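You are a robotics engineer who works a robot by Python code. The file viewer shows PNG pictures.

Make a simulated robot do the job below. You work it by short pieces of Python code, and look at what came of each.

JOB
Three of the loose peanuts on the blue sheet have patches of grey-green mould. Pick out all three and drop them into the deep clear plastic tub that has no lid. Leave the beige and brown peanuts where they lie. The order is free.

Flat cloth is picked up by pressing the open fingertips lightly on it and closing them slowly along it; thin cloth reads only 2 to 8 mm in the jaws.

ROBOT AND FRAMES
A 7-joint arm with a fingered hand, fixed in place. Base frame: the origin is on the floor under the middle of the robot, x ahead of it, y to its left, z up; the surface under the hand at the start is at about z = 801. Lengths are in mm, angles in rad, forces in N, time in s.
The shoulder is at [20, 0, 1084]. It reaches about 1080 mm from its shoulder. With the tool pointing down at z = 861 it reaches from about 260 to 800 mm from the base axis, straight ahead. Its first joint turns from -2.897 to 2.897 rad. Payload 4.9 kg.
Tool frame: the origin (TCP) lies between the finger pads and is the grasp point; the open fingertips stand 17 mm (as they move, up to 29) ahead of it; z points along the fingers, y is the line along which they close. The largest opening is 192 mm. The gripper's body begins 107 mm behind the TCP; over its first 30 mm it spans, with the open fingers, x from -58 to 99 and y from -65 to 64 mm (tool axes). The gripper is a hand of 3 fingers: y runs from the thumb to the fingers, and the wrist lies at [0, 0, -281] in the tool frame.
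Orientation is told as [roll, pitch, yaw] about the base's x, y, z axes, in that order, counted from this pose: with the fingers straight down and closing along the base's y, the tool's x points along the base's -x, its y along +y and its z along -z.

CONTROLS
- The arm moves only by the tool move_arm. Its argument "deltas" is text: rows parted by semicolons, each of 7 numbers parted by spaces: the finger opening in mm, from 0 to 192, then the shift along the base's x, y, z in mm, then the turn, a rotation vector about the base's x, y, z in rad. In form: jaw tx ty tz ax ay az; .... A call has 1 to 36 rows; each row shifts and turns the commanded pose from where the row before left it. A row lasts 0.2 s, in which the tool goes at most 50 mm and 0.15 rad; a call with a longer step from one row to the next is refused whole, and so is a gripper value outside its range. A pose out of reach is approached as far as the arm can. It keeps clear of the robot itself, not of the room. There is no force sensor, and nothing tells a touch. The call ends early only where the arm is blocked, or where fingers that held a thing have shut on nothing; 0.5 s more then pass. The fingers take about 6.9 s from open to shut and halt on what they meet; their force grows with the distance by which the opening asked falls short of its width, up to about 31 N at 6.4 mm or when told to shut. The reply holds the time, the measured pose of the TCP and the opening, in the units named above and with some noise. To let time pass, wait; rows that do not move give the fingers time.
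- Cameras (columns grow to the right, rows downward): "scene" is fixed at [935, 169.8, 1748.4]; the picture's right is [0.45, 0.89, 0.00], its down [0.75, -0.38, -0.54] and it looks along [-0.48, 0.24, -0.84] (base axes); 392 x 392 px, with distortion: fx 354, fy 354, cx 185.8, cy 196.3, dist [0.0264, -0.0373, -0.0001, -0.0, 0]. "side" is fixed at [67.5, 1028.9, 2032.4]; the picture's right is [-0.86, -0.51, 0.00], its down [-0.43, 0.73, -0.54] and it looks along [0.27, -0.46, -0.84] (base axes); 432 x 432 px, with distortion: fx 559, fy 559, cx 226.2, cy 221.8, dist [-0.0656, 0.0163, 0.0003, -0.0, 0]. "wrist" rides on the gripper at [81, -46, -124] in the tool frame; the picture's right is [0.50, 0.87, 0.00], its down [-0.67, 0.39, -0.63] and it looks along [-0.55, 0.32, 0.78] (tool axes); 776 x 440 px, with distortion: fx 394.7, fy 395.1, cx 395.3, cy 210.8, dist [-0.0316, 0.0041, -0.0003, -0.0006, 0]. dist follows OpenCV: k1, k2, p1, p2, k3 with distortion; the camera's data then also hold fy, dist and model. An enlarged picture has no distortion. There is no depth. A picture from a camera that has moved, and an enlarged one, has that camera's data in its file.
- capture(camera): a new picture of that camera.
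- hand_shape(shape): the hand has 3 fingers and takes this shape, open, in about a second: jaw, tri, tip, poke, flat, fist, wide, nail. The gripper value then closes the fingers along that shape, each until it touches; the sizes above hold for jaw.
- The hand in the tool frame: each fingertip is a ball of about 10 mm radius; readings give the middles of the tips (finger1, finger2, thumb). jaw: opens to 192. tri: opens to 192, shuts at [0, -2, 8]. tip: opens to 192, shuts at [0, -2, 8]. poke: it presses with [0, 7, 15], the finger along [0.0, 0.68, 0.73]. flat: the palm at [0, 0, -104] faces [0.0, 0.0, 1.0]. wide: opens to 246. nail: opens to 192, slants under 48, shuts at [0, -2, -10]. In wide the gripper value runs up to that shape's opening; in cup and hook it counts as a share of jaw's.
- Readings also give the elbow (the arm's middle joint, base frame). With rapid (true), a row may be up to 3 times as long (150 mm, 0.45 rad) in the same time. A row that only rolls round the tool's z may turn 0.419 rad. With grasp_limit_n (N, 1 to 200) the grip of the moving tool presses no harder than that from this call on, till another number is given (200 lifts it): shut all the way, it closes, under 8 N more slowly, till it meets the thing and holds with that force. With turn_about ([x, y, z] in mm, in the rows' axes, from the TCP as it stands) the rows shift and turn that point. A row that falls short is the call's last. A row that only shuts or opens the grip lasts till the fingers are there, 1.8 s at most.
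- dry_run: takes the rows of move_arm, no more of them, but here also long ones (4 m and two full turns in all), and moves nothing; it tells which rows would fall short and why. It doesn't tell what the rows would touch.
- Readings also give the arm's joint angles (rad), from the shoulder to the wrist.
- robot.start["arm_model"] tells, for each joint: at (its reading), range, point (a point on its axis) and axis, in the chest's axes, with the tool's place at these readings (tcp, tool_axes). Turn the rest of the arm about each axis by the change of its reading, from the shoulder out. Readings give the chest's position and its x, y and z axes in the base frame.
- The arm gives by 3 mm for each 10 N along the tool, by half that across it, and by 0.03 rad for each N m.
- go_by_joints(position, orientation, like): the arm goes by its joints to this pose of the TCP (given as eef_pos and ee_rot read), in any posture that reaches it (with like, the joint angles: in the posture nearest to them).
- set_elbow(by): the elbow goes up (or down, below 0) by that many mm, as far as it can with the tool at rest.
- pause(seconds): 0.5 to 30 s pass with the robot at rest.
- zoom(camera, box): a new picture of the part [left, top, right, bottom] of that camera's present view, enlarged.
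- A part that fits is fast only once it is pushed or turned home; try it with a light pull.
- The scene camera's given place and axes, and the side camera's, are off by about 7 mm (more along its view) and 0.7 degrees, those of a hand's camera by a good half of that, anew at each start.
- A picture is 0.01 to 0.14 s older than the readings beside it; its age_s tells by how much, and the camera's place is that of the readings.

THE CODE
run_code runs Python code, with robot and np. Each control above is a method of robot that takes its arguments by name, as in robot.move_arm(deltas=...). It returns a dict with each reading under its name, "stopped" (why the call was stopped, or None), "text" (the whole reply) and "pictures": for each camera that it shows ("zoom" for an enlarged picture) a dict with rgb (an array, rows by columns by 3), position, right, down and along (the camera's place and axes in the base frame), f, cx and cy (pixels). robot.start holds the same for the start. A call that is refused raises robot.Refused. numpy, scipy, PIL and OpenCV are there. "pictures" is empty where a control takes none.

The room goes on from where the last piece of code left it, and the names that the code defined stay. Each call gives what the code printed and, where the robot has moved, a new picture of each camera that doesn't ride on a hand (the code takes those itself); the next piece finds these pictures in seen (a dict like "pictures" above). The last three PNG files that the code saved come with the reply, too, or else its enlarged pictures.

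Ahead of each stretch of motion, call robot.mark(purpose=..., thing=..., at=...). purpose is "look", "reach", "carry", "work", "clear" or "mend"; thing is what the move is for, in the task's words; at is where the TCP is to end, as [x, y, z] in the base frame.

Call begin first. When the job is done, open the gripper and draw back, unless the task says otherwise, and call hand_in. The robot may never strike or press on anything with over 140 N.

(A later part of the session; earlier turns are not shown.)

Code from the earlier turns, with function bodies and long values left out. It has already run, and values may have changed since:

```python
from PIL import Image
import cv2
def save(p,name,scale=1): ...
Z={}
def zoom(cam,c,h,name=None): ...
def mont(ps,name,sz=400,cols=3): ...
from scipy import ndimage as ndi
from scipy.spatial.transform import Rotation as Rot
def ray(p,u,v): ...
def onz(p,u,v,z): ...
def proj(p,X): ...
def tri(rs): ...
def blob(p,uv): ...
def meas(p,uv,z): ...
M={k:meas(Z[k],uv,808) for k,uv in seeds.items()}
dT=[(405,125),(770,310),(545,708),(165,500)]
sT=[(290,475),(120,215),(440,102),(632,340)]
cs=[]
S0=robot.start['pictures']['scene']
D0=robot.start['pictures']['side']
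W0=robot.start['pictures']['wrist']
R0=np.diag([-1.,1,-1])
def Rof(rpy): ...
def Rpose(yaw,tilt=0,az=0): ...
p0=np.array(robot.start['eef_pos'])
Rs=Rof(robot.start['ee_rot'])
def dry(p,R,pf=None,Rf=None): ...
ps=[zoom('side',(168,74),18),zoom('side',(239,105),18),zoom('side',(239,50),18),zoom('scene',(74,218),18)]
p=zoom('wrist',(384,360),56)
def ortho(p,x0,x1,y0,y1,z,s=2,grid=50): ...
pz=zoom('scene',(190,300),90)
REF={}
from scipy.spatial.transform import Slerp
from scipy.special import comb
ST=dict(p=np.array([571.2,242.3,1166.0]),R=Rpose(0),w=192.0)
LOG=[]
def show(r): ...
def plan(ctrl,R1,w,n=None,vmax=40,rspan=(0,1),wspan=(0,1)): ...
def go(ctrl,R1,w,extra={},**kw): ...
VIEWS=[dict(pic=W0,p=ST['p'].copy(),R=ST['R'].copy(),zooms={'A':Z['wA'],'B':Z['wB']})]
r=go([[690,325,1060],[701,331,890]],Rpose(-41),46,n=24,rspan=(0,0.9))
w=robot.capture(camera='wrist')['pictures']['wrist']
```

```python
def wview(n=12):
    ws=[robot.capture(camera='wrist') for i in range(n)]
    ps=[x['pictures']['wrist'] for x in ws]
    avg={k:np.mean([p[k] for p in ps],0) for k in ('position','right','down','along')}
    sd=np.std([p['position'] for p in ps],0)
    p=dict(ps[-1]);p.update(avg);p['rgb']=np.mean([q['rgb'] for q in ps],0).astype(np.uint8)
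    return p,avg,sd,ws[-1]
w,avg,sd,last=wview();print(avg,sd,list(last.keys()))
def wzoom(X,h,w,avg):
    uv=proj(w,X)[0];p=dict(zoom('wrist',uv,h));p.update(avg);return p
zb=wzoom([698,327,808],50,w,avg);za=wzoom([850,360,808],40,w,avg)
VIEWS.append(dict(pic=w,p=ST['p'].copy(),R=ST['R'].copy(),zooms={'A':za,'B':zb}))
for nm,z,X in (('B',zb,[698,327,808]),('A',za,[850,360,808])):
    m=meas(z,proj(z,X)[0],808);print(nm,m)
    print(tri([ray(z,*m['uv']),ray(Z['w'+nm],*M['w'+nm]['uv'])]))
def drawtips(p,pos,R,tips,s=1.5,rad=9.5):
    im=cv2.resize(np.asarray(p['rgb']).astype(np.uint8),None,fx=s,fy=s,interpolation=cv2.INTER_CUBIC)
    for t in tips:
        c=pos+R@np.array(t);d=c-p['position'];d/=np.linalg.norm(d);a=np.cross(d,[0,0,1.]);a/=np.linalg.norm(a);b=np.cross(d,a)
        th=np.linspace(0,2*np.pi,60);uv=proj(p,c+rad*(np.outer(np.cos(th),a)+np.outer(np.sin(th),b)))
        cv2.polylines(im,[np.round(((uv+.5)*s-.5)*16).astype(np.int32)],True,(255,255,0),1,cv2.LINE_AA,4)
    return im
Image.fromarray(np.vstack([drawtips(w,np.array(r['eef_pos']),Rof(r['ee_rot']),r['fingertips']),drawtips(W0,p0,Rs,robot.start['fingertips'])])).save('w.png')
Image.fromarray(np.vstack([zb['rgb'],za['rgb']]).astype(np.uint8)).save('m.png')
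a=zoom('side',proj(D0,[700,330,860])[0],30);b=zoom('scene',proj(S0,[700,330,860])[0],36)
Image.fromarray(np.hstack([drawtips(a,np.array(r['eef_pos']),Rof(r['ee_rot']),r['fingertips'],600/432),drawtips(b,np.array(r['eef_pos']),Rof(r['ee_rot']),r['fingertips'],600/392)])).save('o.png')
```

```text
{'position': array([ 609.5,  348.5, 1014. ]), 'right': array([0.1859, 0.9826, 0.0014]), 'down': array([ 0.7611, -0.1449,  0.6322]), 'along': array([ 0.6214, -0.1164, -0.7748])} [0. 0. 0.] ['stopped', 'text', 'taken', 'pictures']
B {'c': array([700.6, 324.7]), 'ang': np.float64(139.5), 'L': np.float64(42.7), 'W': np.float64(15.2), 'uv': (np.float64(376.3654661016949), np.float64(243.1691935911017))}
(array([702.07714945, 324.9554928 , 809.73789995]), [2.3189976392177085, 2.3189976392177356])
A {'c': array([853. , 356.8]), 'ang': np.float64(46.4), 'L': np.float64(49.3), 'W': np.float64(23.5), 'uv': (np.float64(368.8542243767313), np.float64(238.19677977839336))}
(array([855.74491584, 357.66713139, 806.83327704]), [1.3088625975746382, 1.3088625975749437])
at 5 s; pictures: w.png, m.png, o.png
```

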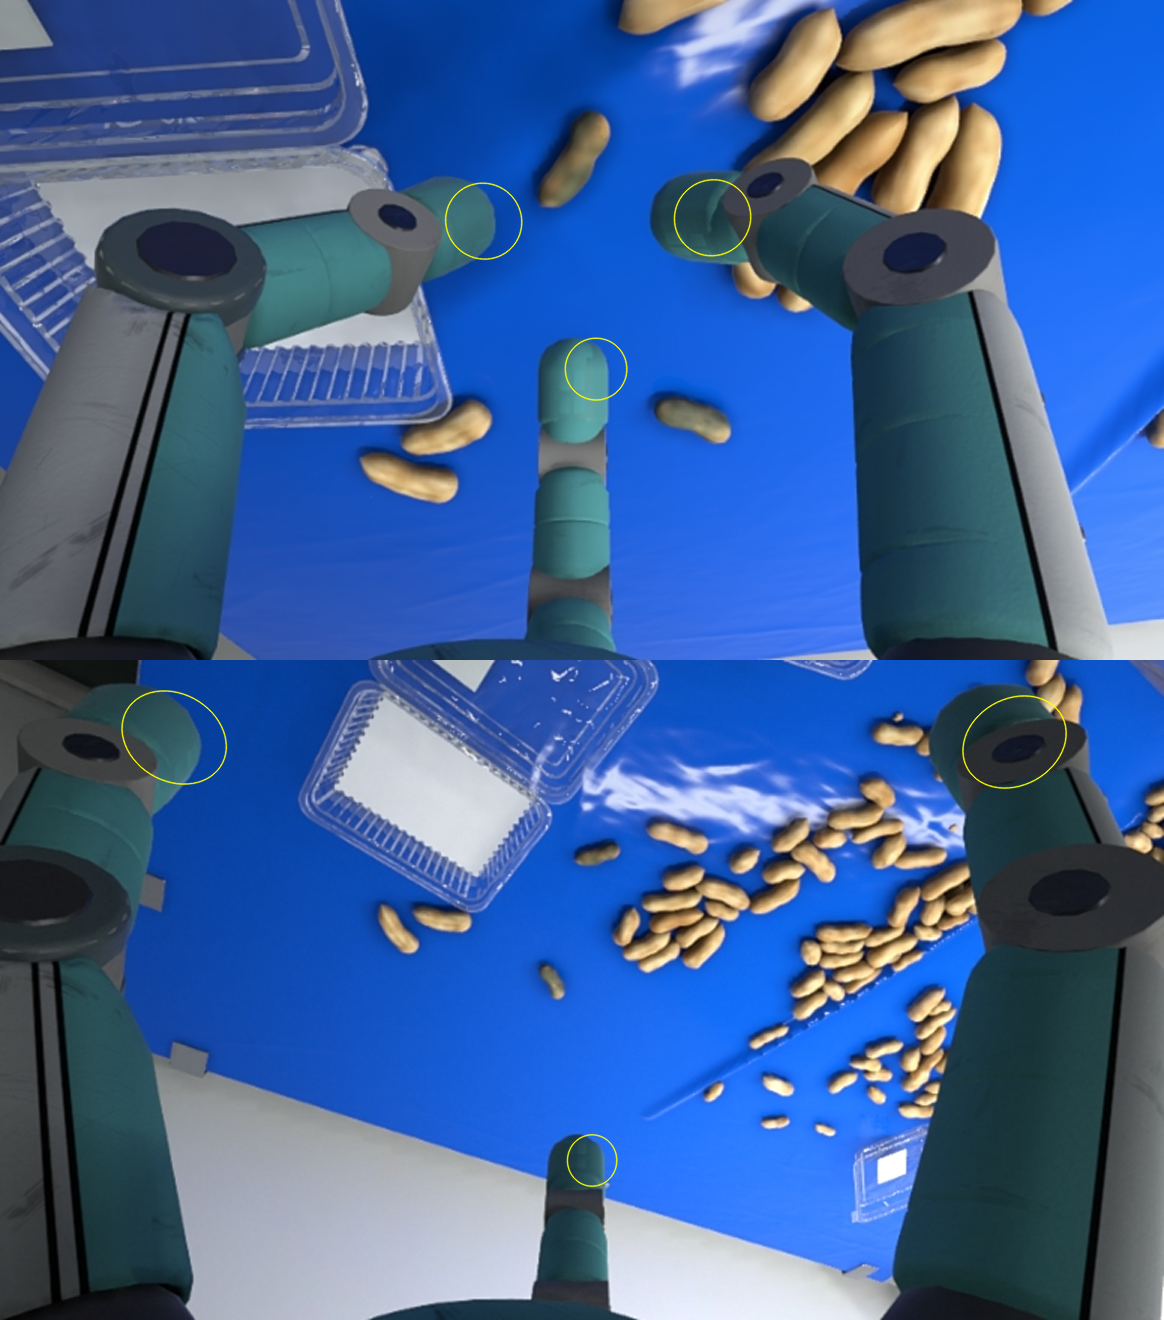

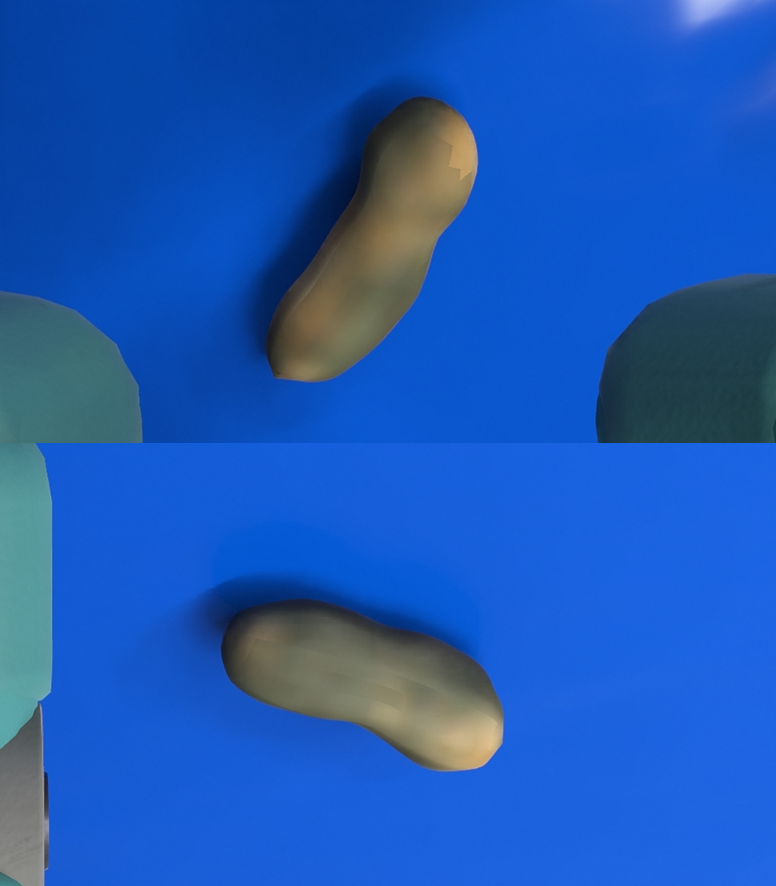

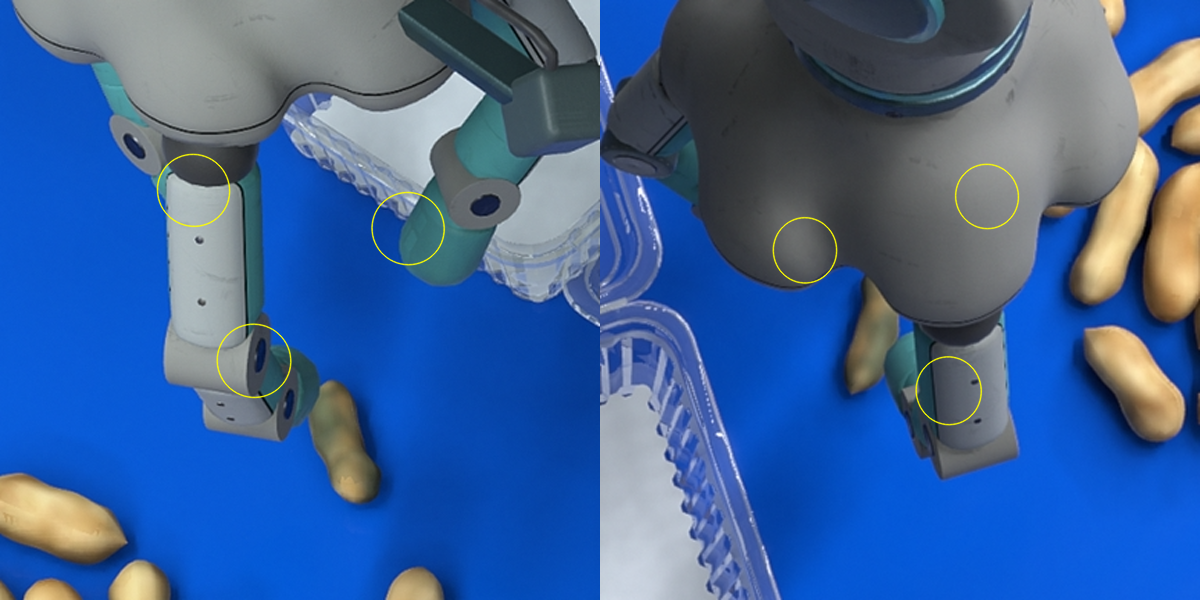

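```python
from scipy.optimize import least_squares
def camR(p):
    A=np.stack([p['right'],p['down'],p['along']],1);U,_,Vt=np.linalg.svd(A);return U@Vt
sa=0.6311;ca=np.sqrt(1-sa*sa)
RCT=np.stack([[.5,.8660254,0],[-.8660254*ca,.5*ca,-sa],[-.8660254*sa,.5*sa,ca]],1);PCT=np.array([80.6,-46.45,-124.0])
def toolpose(p):
    R=camR(p)@RCT.T;return np.array(p['position'])-R@PCT,R
def corr(p,d):
    R=camR(p);q=dict(p);q['position']=np.array(p['position'])+R@d[:3];R2=R@Rot.from_rotvec(d[3:6]).as_matrix()
    q['right'],q['down'],q['along']=R2.T;return q
for v in VIEWS:
    pp,RR=toolpose(v['pic']);print(pp,Rot.from_matrix(RR@R0.T).as_euler('xyz'))
VIEWS[0]['r']=106.0;VIEWS[1]['r']=33.5
def tipsr(r,z=7.7): return np.array([[.8660254*r,.5*r,z],[-.8660254*r,.5*r,z],[0,-r,z]])
def tipedges(v,d0,arcs):
    p=v['pic'];pp,RR=toolpose(p);q=corr(p,d0);im=p['rgb'].astype(float)
    f=(im[...,2]-im[...,1]);out=[]
    for i,t in enumerate(tipsr(v['r'])):
        c=proj(q,pp+RR@t)[0];rad=10*p['f']/((pp+RR@t-q['position'])@q['along'])
        for a in np.radians(np.linspace(*arcs[i],12)):
            ss=np.linspace(.6*rad,1.6*rad,120);us=c[0]+ss*np.cos(a);vs=c[1]-ss*np.sin(a)
            g=ndi.map_coordinates(f,[vs,us],order=1)
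            if g[-10:].mean()-g[:10].mean()<50: continue
            j=np.argmax(g>(g[-10:].mean()+g[:10].mean())/2);out.append((i,us[j],vs[j]))
    return out
d0=np.array([6.,0,0,0,0,0])
VIEWS[0]['edges']=tipedges(VIEWS[0],d0,[(70,180),(0,180),(0,110)])
VIEWS[1]['edges']=tipedges(VIEWS[1],d0,[(90,260),(0,180),(-60,100)])
# shared landmarks: free-lying peanuts
def cen(p,X,d=np.zeros(6),maxd=14):
    uv=proj(corr(p,d),X)[0];im=p['rgb'].astype(int)
    m=((im[...,2]-im[...,0])<40)&(im[...,0]>0.55*im[...,2])&~((im[...,2]>190)&(im[...,2]>im[...,0]))
    l,n=ndi.label(m);cs=ndi.center_of_mass(m,l,range(1,n+1));ar=ndi.sum(m,l,range(1,n+1))
    sc=p['f']/np.linalg.norm(np.array(X)-p['position'])
    ds=[np.hypot(c[1]-uv[0],c[0]-uv[1])/sc+(1e3 if a/sc**2<100 else 0) for c,a in zip(cs,ar)];i=int(np.argmin(ds))
    return (cs[i][1],cs[i][0]) if ds[i]<maxd else None
LM={'A':[849,362,808],'B':[698,329,808],'C':[427,671,808],'P1':[829,231,809],'P2':[865,197,809],'P3':[642,381,809],'P4':[630,447,809]}
OBS=[]
def add(cam,p,ns,d=np.zeros(6),sig=1.0):
    for n in ns:
        uv=cen(p,LM[n],d)
        if uv is None: print('miss',cam,n)
        else: OBS.append((cam,p,n,uv,sig))
add('wrist',W0,['P1','P2','P3','P4'],d0);add('wrist',Z['wA'],['A'],d0);add('wrist',Z['wB'],['B'],d0)
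add('wrist',w,['P2'],d0,.8);add('wrist',za,['A'],d0,.8);add('wrist',zb,['B'],d0,.6)
for n in 'ABC':
    OBS.append(('side',Z['d'+n],n,M['d'+n]['uv'],.7));OBS.append(('scene',Z['s'+n],n,M['s'+n]['uv'],.7))
add('side',REF['d1'][3],['P1','P2','P3','P4']);add('scene',REF['s1'][3],['P1','P3','P4'])
CI={'wrist':0,'side':1,'scene':2}
def solve(verbose=True):
    names=list(LM)
    def res(x):
        D=x[:18].reshape(3,6);rad=x[18];L=x[19:19+3*len(names)].reshape(-1,3);dr=x[19+3*len(names):];o=[]
        o+=list(D[0,:3]/3.5)+list(D[0,3:]/.006)
        for k in (1,2): o+=list(D[k,:3]/[6,6,10])+list(D[k,3:]/.01)
        o.append((rad-10)/.5);o+=list(dr/.7)
        for cam,p,n,uv,sg in OBS:
            q=corr(p,D[CI[cam]]);X=L[names.index(n)]
            o+=list((proj(q,X)[0]-uv)*np.linalg.norm(X-q['position'])/p['f']/sg)
        for v,e in zip(VIEWS,dr):
            if 'edges' not in v: continue
            pp,RR=toolpose(v['pic']);q=corr(v['pic'],D[0]);T=pp+tipsr(v['r']+e)@RR.T
            for i,u,vv in v['edges']:
                oo,d=ray(q,u,vv);o.append((np.linalg.norm(np.cross(T[i]-oo,d))-rad)/.8)
        zz=np.array([L[i,2]-(0 if n in 'BC' else 1) for i,n in enumerate(names) if n[0] in 'ABCP'])
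        o+=list((zz-zz.mean())/1.0)
        return np.array(o)
    x0=np.r_[np.zeros(18),10,np.array([LM[n] for n in names],float).ravel(),np.zeros(len(VIEWS))];x0[0]=6
    s=least_squares(res,x0,x_scale='jac');x=s.x;sd=np.sqrt(np.diag(np.linalg.inv(s.jac.T@s.jac)))
    D=x[:18].reshape(3,6);L={n:x[19+3*i:22+3*i] for i,n in enumerate(names)}
    if verbose:
        print('cost',2*s.cost,len(s.fun),'rad',x[18],'dr',x[19+3*len(names):]);print(D.round(4))
        for i,n in enumerate(names): print(n,L[n].round(1),sd[19+3*i:22+3*i].round(1))
    return D,L
np.set_printoptions(suppress=True)
DC,LS=solve()
pp,RR=toolpose(w)
im=drawtips(corr(w,DC[0]),pp,RR,tipsr(33.5),rad=10)
for i,u,v in VIEWS[1]['edges']: cv2.circle(im,(int(u*1.5),int(v*1.5)),2,(255,0,0),-1)
Image.fromarray(im).save('w.png')
```

```text
[ 570.99489959  242.33063848 1164.99952767] [0.00057629 0.00033832 0.00135591]
[701.09933304 331.27686937 890.13358647] [ 1.95077266e-03 -5.30022219e-04 -7.10565626e-01]
cost 48.4489778223586 140 rad 10.5820061688132 dr [-0.28519242  1.40320781]
[[ 5.227   0.1981  1.2759  0.0018  0.0037  0.0022]
 [-1.715  -1.8539  3.3593  0.0024 -0.003  -0.0003]
 [ 3.6058  3.1174 17.7193 -0.0094  0.0054  0.0017]]
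A [849.5 363.2 811.1] [1.7 0.7 2. ]
B [700.5 330.9 809.8] [1.1 0.6 2.1]
C [439.7 668.5 810.4] [1.8 2.  2.2]
P1 [832.4 235.4 811.4] [1.7 1.1 2.1]
P2 [867.8 200.8 811.5] [1.9 1.3 1.9]
P3 [649.1 383.1 810.7] [1.2 0.9 2.1]
P4 [638.1 446.9 811.6] [1.2 1.  2.1]
at 5 s; pictures: w.png
```

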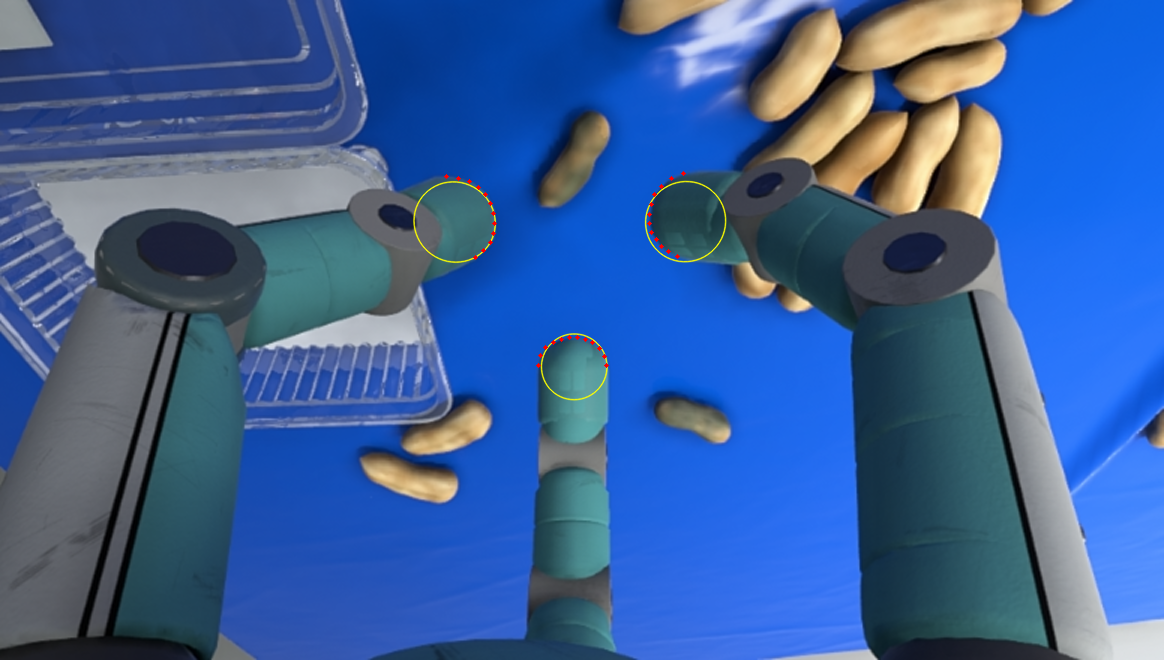

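```python
robot.mark(purpose='reach',thing='mouldy peanut',at=[704,335,821])
r=go([[704,335,860],[704,334.8,821.5]],Rpose(-41),46,n=6)
w,avg,sd,last=wview(4)
wc=corr(w,DC[0]);pp,RR=toolpose(w);print(pp,Rot.from_matrix(RR@R0.T).as_euler('xyz'))
save(w,'w.png',1.5)
zb=wzoom(LS['B'],80,wc,avg);save(zb,'m.png',1.5)
```

```text
{'stopped': None, 'time_s': 6.9, 'eef_pos': [704.4, 335.8, 820.9], 'ee_rot': [0.004, -0.001, -0.712], 'width': 46.7, 'fingertips': [[27.6, 15.5, 6.8], [-27.4, 16.5, 6.8], [0.2, -33.2, 8.0]], 'joint angles': [-0.545, 1.157, -0.024, 0.759, 0.0, 1.25, -0.314]}
cmd [704.  334.8 821.5]
[705.08031244 335.13536688 819.67156606] [ 0.00308662 -0.00034237 -0.71016569]
at 7 s; pictures: scene, side, w.png, m.png
```

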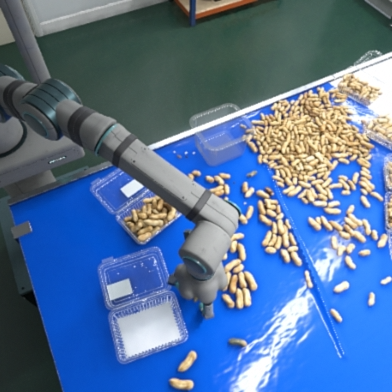

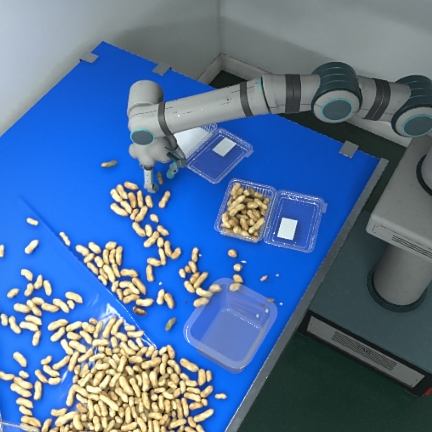

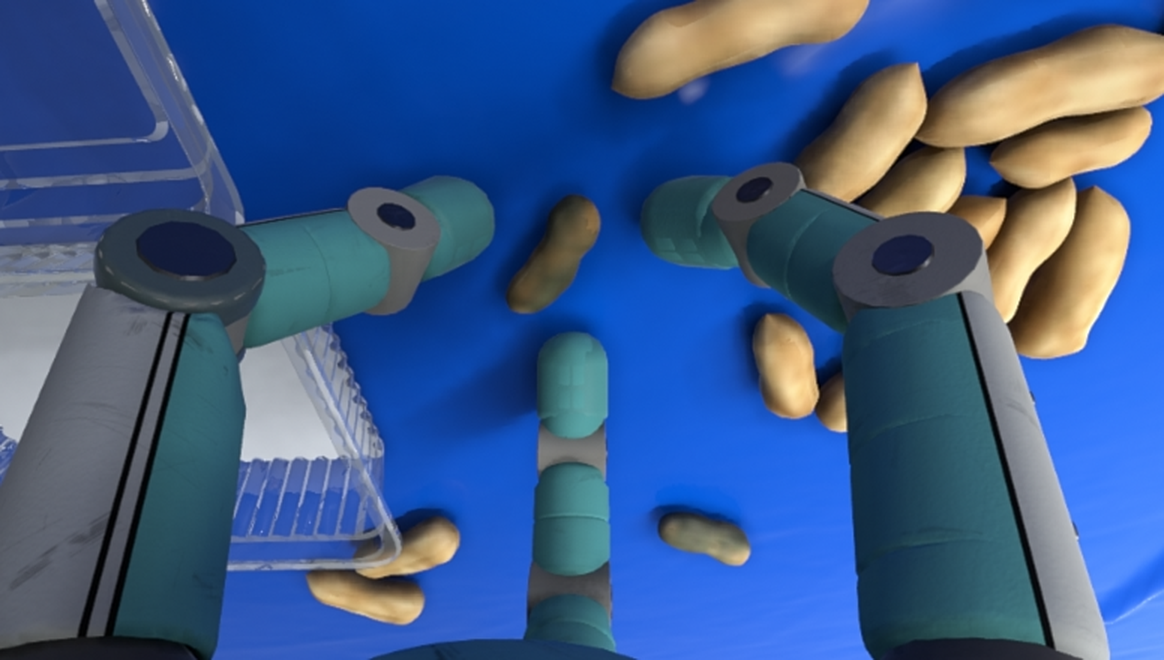

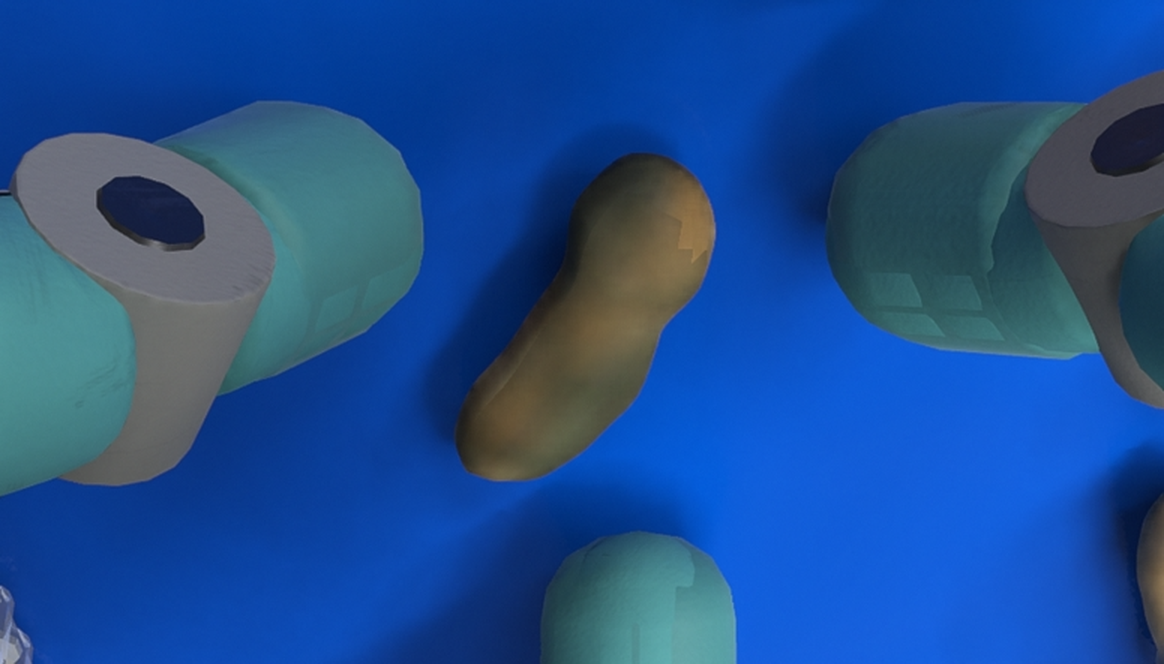

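```python
def fixpos(ps,w,r,cmd=None):
    pp,RR=toolpose(w);cmd=ST['p'] if cmd is None else cmd
    best=(pp+np.array(r['eef_pos'])+2*cmd)/4
    for p in ps: p['position']=np.array(p['position'])+best-pp
    return best
za=wzoom(LS['A'],40,wc,avg)
print(fixpos([zb,za,w],dict(w),r))
VIEWS.append(dict(pic=w,r=32.7));VIEWS[-1]['edges']=tipedges(VIEWS[-1],DC[0],[(90,260),(0,180),(-60,100)])
def blob(p,uv):
    im=np.asarray(p['rgb']).astype(int)
    m=((im[...,2]-im[...,0])<18)&(im[...,0]>0.6*im[...,2])&(im[...,0]>0.7*im[...,1])
    m=ndi.binary_opening(m,iterations=2)
    l,n=ndi.label(m)
    cs=ndi.center_of_mass(m,l,range(1,n+1));ar=ndi.sum(m,l,range(1,n+1))
    i=np.argmin([np.hypot(c[1]-uv[0],c[0]-uv[1])+(1e4 if a<300 else 0) for c,a in zip(cs,ar)])+1
    return ndi.binary_fill_holes(l==i)
for n,z in (('A',za),('B',zb)):
    q=corr(z,DC[0]);m=meas(q,proj(q,LS[n])[0],LS[n][2]);print(n,m);OBS.append(('wrist',z,n,m['uv'],.7))
LM.update({k:list(v) for k,v in LS.items()})
add('wrist',w,['P2'],DC[0],.8)
DC,LS=solve()
pp,RR=toolpose(w);print('B in tool',RR.T@(LS['B']-pp))
def toolortho(p,w,zt,tips,s=8,h=55,horiz=False):
    pp,RR=toolpose(w);q=corr(p,DC[0]);c=pp
    im=ortho(q,c[0]-h,c[0]+h,c[1]-h,c[1]+h,zt,s,10)
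    for T,col in tips:
        for t in T:
            X=pp+RR@t;cv2.circle(im,(int((X[0]-c[0]+h)*s),int((c[1]+h-X[1])*s)),int(10*s),col,1)
    return im
Image.fromarray(toolortho(w,w,LS['B'][2],[(tipsr(32.7),(255,255,255)),(tipsr(22),(255,0,0))])).save('o.png')
```

```text
[704.37007811 335.13384172 820.89289152]
A {'c': array([848.4, 362.8]), 'ang': np.float64(41.1), 'L': np.float64(51.8), 'W': np.float64(27.3), 'uv': (np.float64(380.3797514619883), np.float64(212.79271442495127))}
B {'c': array([699.7, 331.5]), 'ang': np.float64(140.1), 'L': np.float64(41.9), 'W': np.float64(14.9), 'uv': (np.float64(394.16993665997217), np.float64(214.60693135588858))}
miss wrist P2
cost 64.9144929541334 181 rad 10.569546360605518 dr [-0.47488605  1.32456076  0.48207095]
[[ 5.8186  0.4396  1.775   0.0027  0.0017  0.001 ]
 [-1.3816 -0.7953  1.2279  0.0025 -0.0034  0.0006]
 [ 3.644   3.6058 16.2309 -0.0099  0.0058  0.002 ]]
A [850.8 363.1 809.3] [1.5 0.5 1.5]
B [701.4 331.  807.8] [1.  0.5 1.7]
C [440.1 669.4 808.6] [1.8 1.9 1.8]
P1 [833.7 235.  809.7] [1.6 1.  1.7]
P2 [869.3 200.2 810. ] [1.7 1.2 1.6]
P3 [649.9 383.1 808.9] [1.1 0.8 1.7]
P4 [638.9 447.1 809.8] [1.2 0.9 1.7]
B in tool [-0.41300215 -5.12645564 13.05157878]
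at 7 s; pictures: o.png
```

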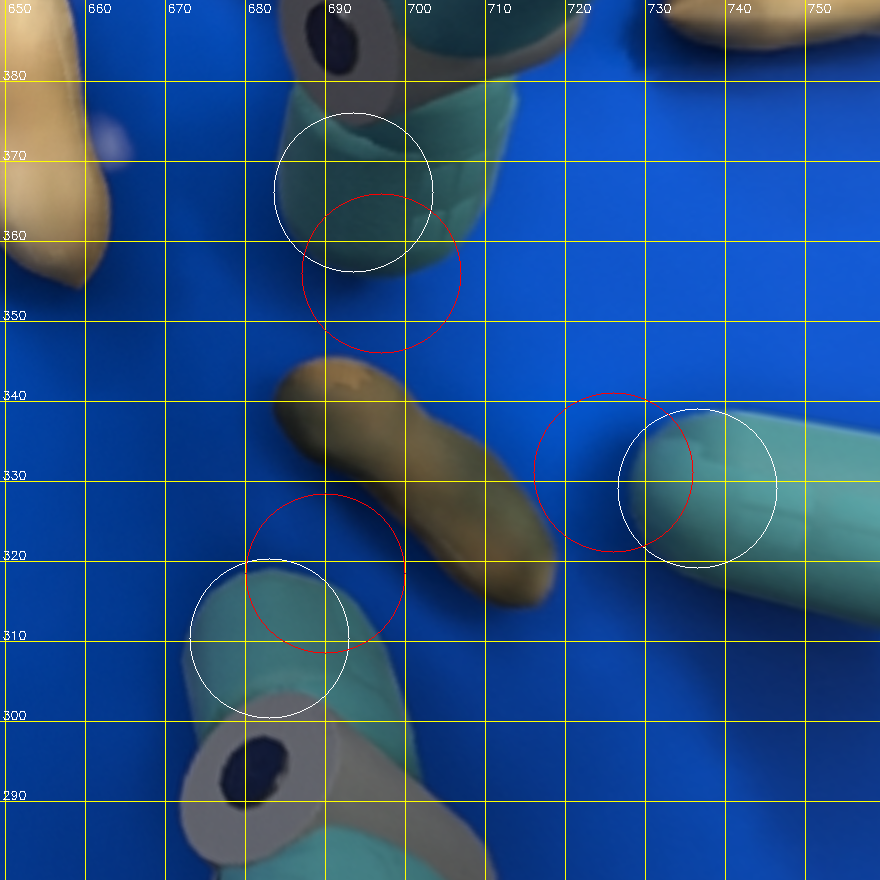

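```python
robot.mark(purpose='reach',thing='mouldy peanut',at=[704,335,819])
def rows(txt,**kw):
    r=robot.move_arm(deltas=txt,**kw)
    for row in txt.split(';'):
        a=[float(x) for x in row.split()];ST['w']=a[0];ST['p']=ST['p']+a[1:4];ST['R']=Rot.from_rotvec(a[4:7]).as_matrix()@ST['R']
    LOG.append(r);show(r);print('cmd',ST['p']);return r
r=rows('41 0 0 -2.7 0 0 0; 0 0 0 0 0 0 0',grasp_limit_n=6)
print(r['text'])
w,avg,sd,last=wview(4);wc=corr(w,DC[0]);zb=wzoom(LS['B'],80,wc,avg);save(zb,'m.png',1.5)
```

```text
{'stopped': None, 'time_s': 9.2, 'eef_pos': [704.7, 335.7, 820.8], 'ee_rot': [0.006, -0.001, -0.712], 'width': 12.2, 'fingertips': [[11.6, 7.9, 6.2], [-9.5, 7.7, 6.0], [-0.2, -16.4, 8.2]], 'joint angles': [-0.545, 1.155, -0.023, 0.761, 0.002, 1.246, -0.316]}
cmd [704.  334.8 818.8]
time_s: 9.2
eef_pos: [704.7, 335.7, 820.8]
ee_rot: [0.006, -0.001, -0.712]
width: 12.2
shape: jaw
fingertips: [[11.6, 7.9, 6.2], [-9.5, 7.7, 6.0], [-0.2, -16.4, 8.2]]
joint angles: [-0.545, 1.155, -0.023, 0.761, 0.002, 1.246, -0.316]
elbow: [317.9, 181.4, 1199.7]
joints allow a turn about the tool's z of: [3.316, -2.618]
chest position: [-0.5, 0.6, 1084.4]
chest axes: [[1.0, -0.0002, 0.0], [0.0002, 1.0, -0.0001], [0.0, 0.0001, 1.0]]
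at 9 s; pictures: scene, side, m.png
```

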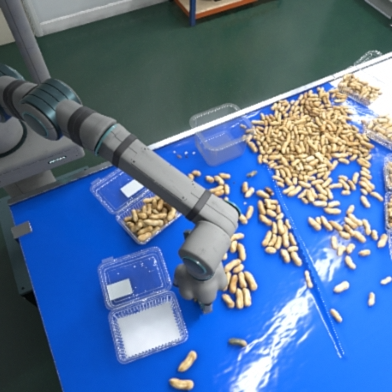

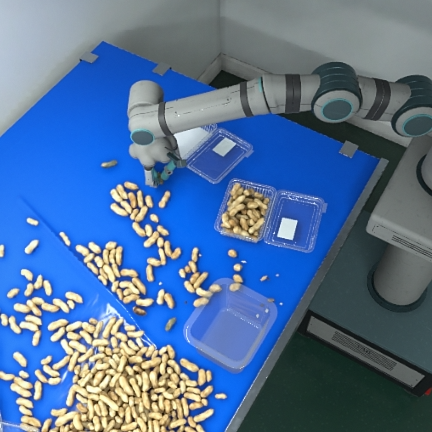

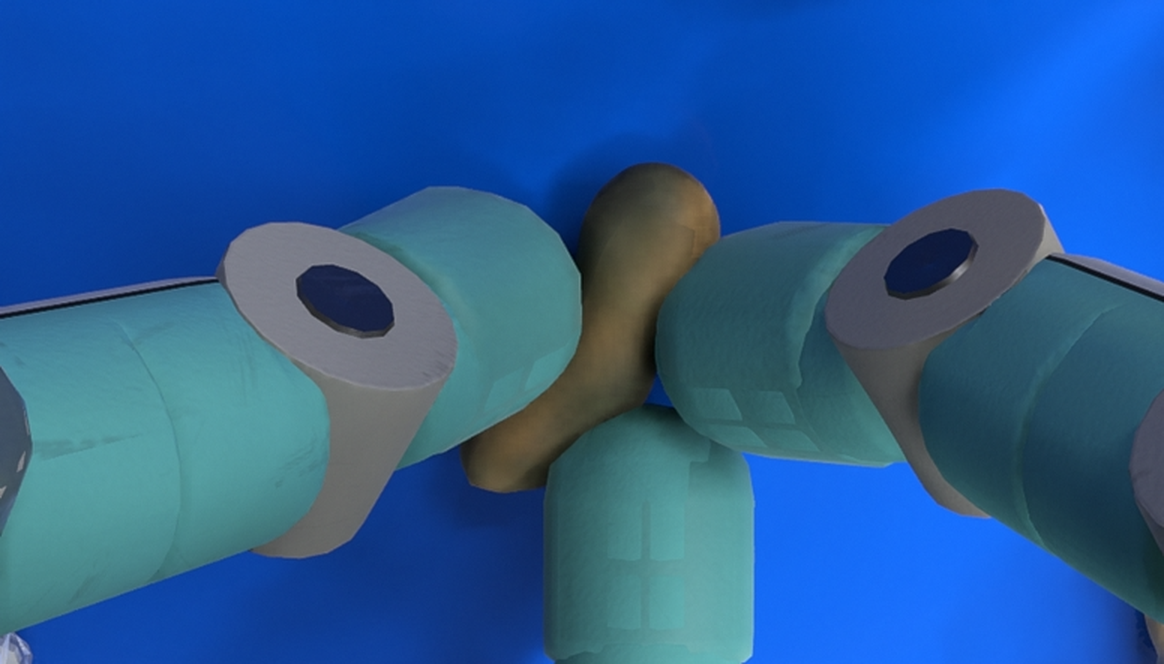

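```python
pp,RR=toolpose(w);print(pp,Rot.from_matrix(RR@R0.T).as_euler('xyz'))
a=zoom('side',proj(corr(D0,DC[1]),[702,333,815])[0],20);b=zoom('scene',proj(corr(S0,DC[2]),[702,333,815])[0],20)
mont([a,b],'m.png',650,2)
wprev=VIEWS[-1]['pic']
g0=cv2.cvtColor(wprev['rgb'],cv2.COLOR_RGB2GRAY);g1=cv2.cvtColor(w['rgb'],cv2.COLOR_RGB2GRAY)
mask=np.zeros_like(g0);mask[:100,400:]=255;mask[:130,:150]=255;mask[300:420,170:330]=255;mask[330:390,430:510]=255;mask[100:240,680:]=255
pts=cv2.goodFeaturesToTrack(g0,150,0.02,5,mask=mask);p1,stt,er=cv2.calcOpticalFlowPyrLK(g0,g1,pts,None)
q=corr(wprev,DC[0]);X=np.array([onz(q,u,v,812) for u,v in pts[:,0]])
s=least_squares(lambda d:(proj(corr(q,d),X)-p1[:,0]).ravel(),np.zeros(6),loss='soft_l1')
print('camera moved',camR(q)@s.x[:3],camR(q)@s.x[3:],np.std(s.fun))
save(w,'w.png',1.5)
```

```text
[705.27017332 335.09419523 819.59055225] [ 0.00493922 -0.00073921 -0.70998179]
camera moved [0.72607808 0.27349709 0.93685418] [-0.00304417  0.00535485 -0.0003607 ] 33.87436066909713
at 9 s; pictures: m.png, w.png
```

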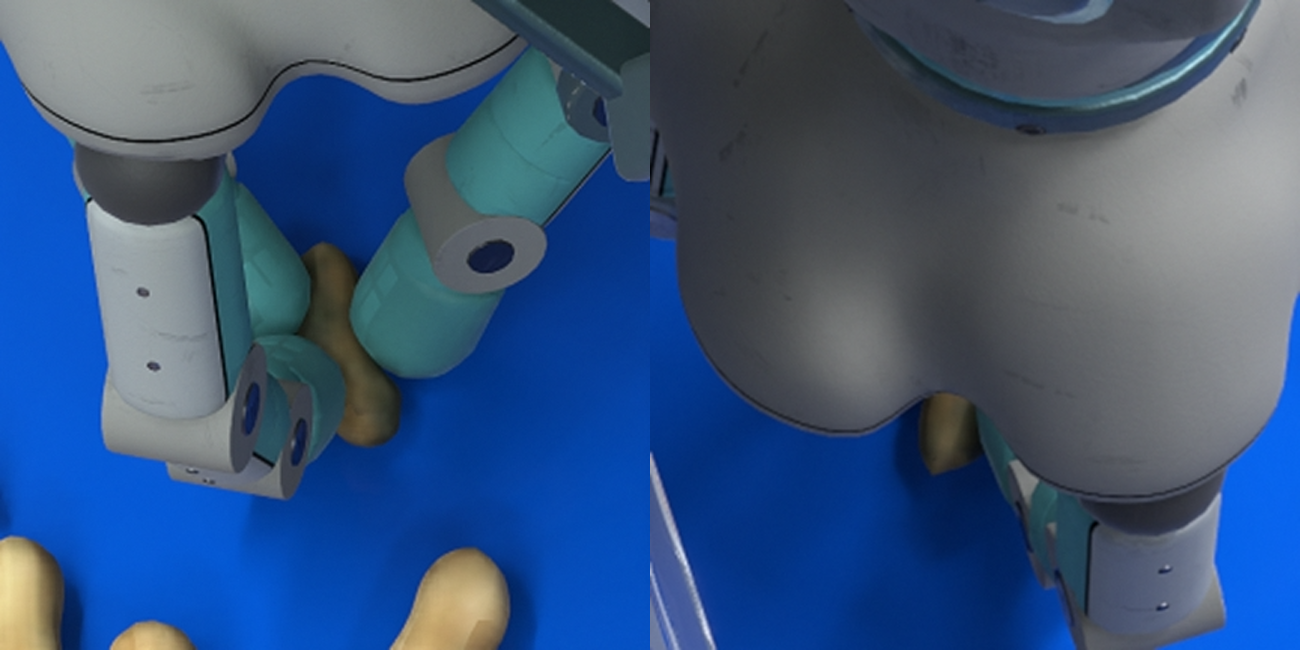

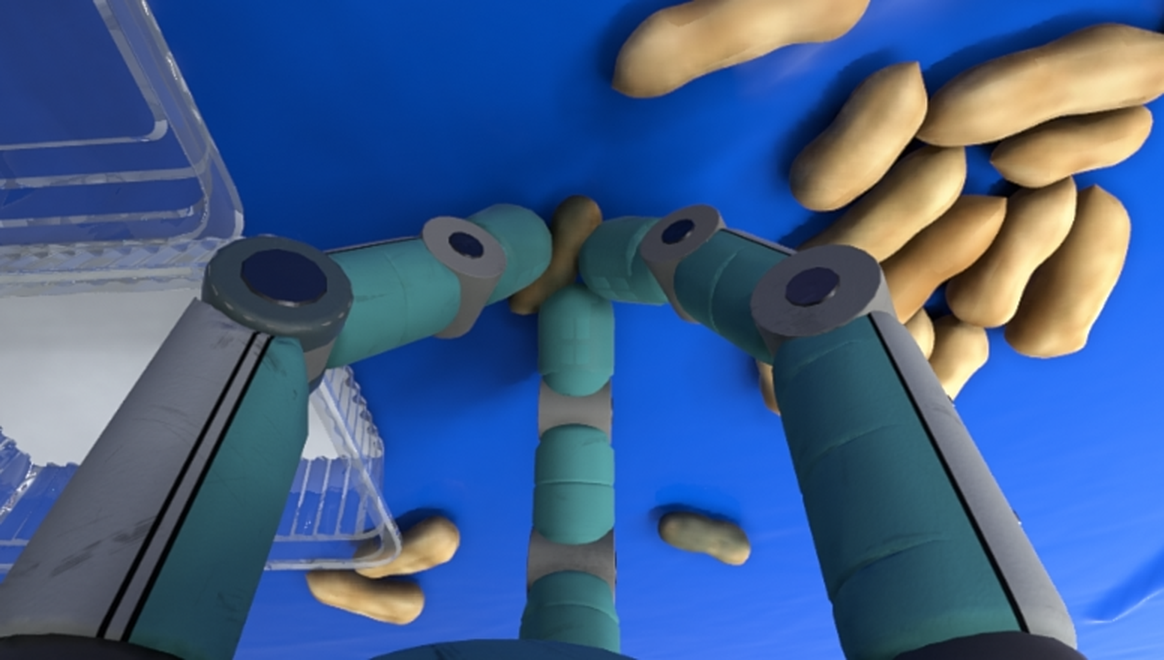

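```python
robot.mark(purpose='carry',thing='mouldy peanut',at=[300,630,935])
r=rows('0 0 0 6 0 0 0; 0 0 0 8 0 0 0; 0 0 0 12 0 0 0; 0 0 0 16 0 0 0; 0 0 0 12 0 0 0')
w,avg,sd,last=wview(4);wc=corr(w,DC[0]);pp,RR=toolpose(w);print(pp);zb=wzoom(pp+RR@[0,0,10],80,wc,avg);save(zb,'m.png',1.5);save(w,'w.png',1.5)
```

```text
{'stopped': 'stopped in row 5: the held thing left the tool; the commanded pose is now the measured one', 'time_s': 10.5, 'eef_pos': [704.9, 334.3, 871.8], 'ee_rot': [0.006, -0.001, -0.712], 'width': 0.0, 'fingertips': [[9.5, 6.1, 7.8], [-9.2, 4.8, 8.6], [0.4, -10.9, 8.8]], 'joint angles': [-0.545, 1.11, -0.047, 0.752, 0.0, 1.323, -0.316]}
cmd [704.  334.8 872.8]
[704.5720448  333.86865397 872.48690018]
at 11 s; pictures: scene, side, m.png, w.png
```

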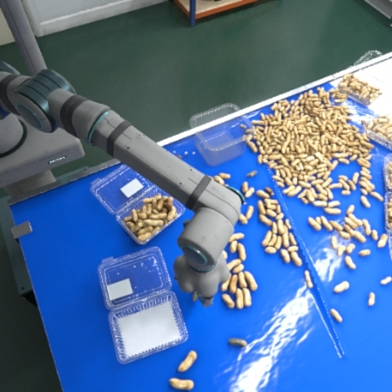

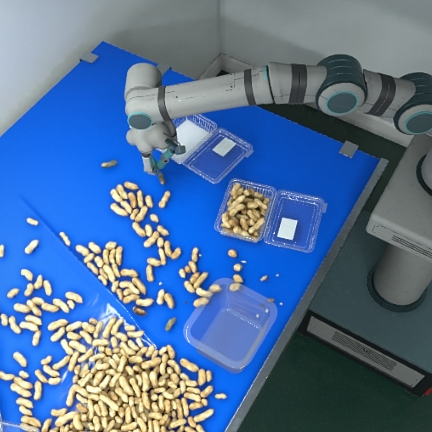

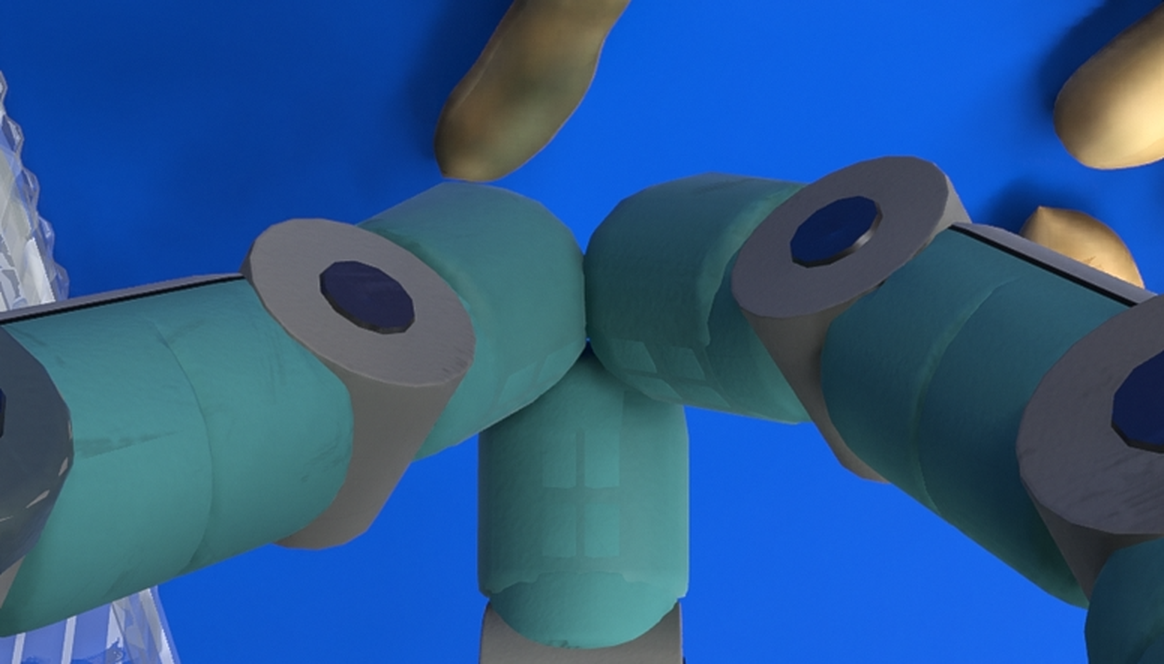

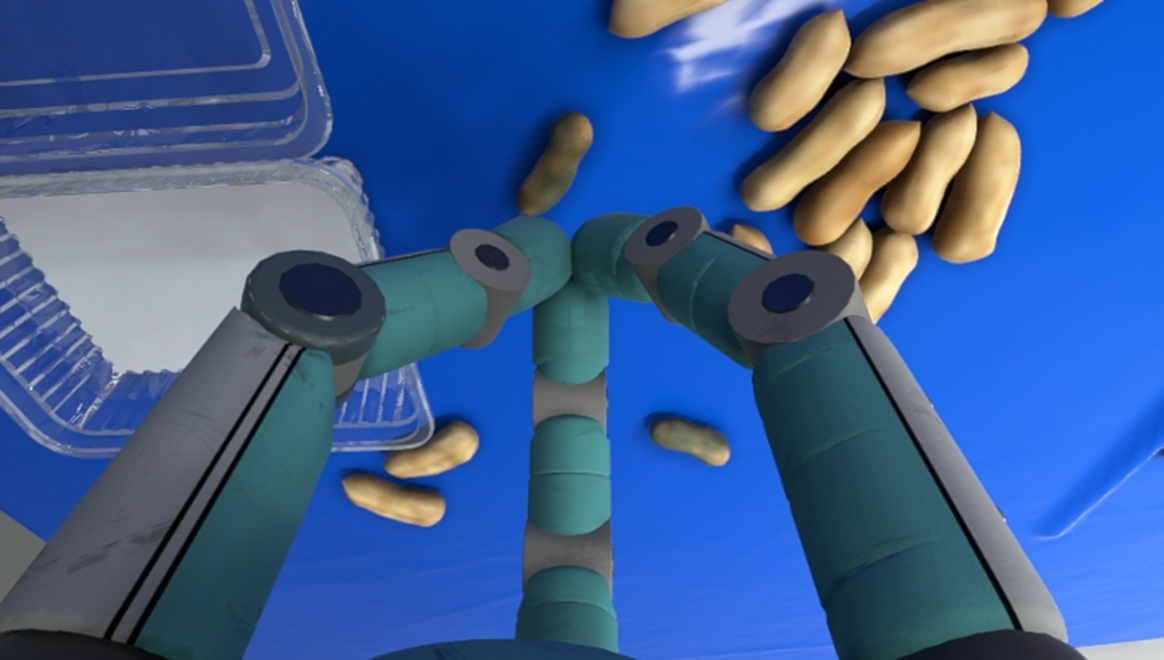

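```python
ST['p']=np.array([704.7,334.1,872.2]);ST['R']=toolpose(w)[1]
zb=wzoom(LS['B'],50,wc,avg);za=wzoom(LS['A'],40,wc,avg)
for n,z in (('A',za),('B',zb)):
    q=corr(z,DC[0]);m=meas(q,proj(q,LS[n])[0],LS[n][2]);print(n,m)
V=[corr(v['pic'],DC[0]) for v in VIEWS]+[wc]
print(tri([ray(V[0],573/1.5,137/1.5),ray(V[1],360/1.5,132/1.5),ray(V[3],325/1.5,143/1.5)]))
ims=[]
for z in (826,832,838):
    ims.append(np.hstack([ortho(v,580,720,220,320,z,2.2,20) for v in V]))
Image.fromarray(np.vstack(ims)).save('o.png')
```

```text
A {'c': array([850.1, 362.2]), 'ang': np.float64(46.1), 'L': np.float64(48.8), 'W': np.float64(23.6), 'uv': (np.float64(381.66387624534485), np.float64(218.8328611898017))}
B {'c': array([698.2, 328.8]), 'ang': np.float64(139.8), 'L': np.float64(42.2), 'W': np.float64(14.9), 'uv': (np.float64(364.17410447973185), np.float64(198.55770814987358))}
(array([658.77788803, 278.47947382, 849.30576941]), [8.176786169988148, 4.655825061277187, 3.539568357022973])
at 11 s; pictures: o.png
```

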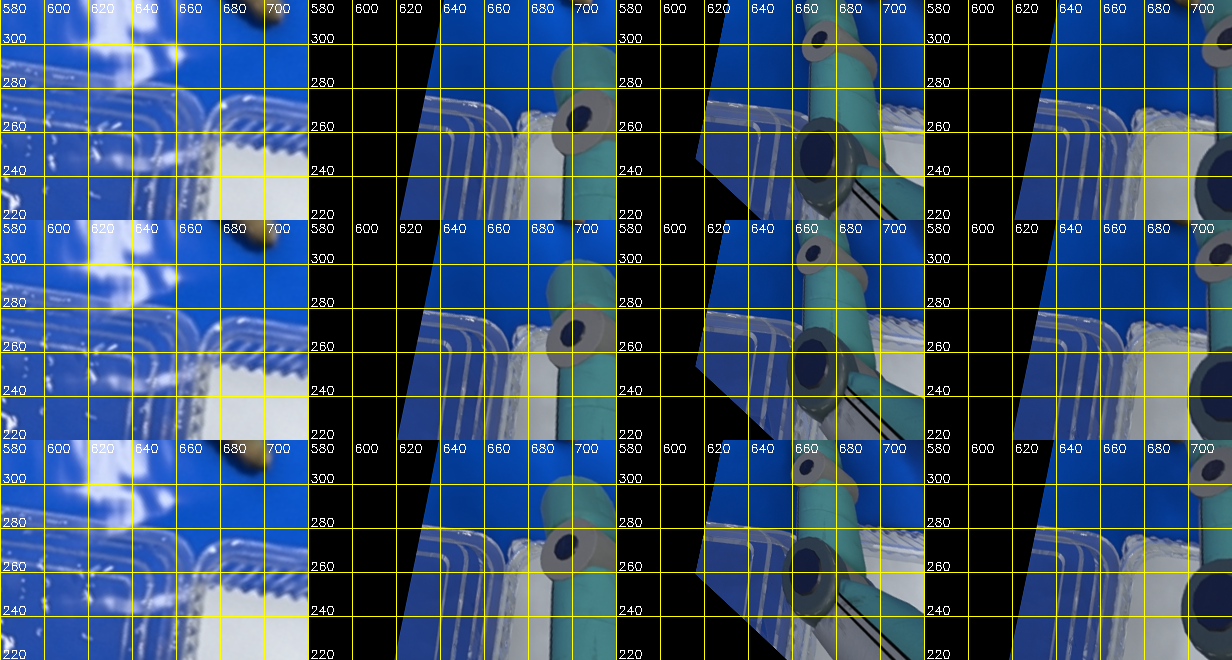

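```python
robot.mark(purpose='mend',thing='mouldy peanut',at=[702,333,803])
r=robot.hand_shape(shape='nail');show(r);ST['w']=192
def rows_raw(L): return '; '.join(' '.join('%.4f'%x for x in a) for a in L)
n=24
L=[]
for i in range(n):
    wv=max(42,192-(i+1)*150/20)
    L.append([wv,-2.7/n,-1.1/n,(-2.0 if i>=n-6 else 0),0,0,0])
if r['width']>100: r=rows(rows_raw(L))
w,avg,sd,last=wview(4);wc=corr(w,DC[0]);pp,RR=toolpose(w);print(pp,Rot.from_matrix(RR@R0.T).as_euler('xyz'));save(w,'w.png',1.5)
a=zoom('side',proj(corr(D0,DC[1]),[702,333,880])[0],30);b=zoom('scene',proj(corr(S0,DC[2]),[702,333,880])[0],40)
mont([a,b],'m.png',650,2)
```

```text
{'stopped': None, 'time_s': 11.4, 'eef_pos': [704.8, 334.2, 872.1], 'ee_rot': [0.004, -0.001, -0.712], 'width': 182.4, 'fingertips': [[85.5, 49.6, 10.3], [-88.1, 50.4, 9.5], [0.7, -99.9, 11.5]], 'joint angles': [-0.545, 1.112, -0.049, 0.749, 0.0, 1.326, -0.316]}
{'stopped': None, 'time_s': 22.2, 'eef_pos': [701.9, 334.4, 860.0], 'ee_rot': [0.004, -0.001, -0.712], 'width': 40.6, 'fingertips': [[22.8, 13.4, -13.2], [-21.9, 12.0, -12.7], [0.1, -29.9, -11.5]], 'joint angles': [-0.546, 1.11, -0.035, 0.764, 0.0, 1.302, -0.314]}
cmd [702.     333.0008 860.2   ]
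[702.40849576 334.05773038 860.20929458] [ 0.00031527  0.00006645 -0.71071535]
at 22 s; pictures: scene, side, w.png, m.png
```

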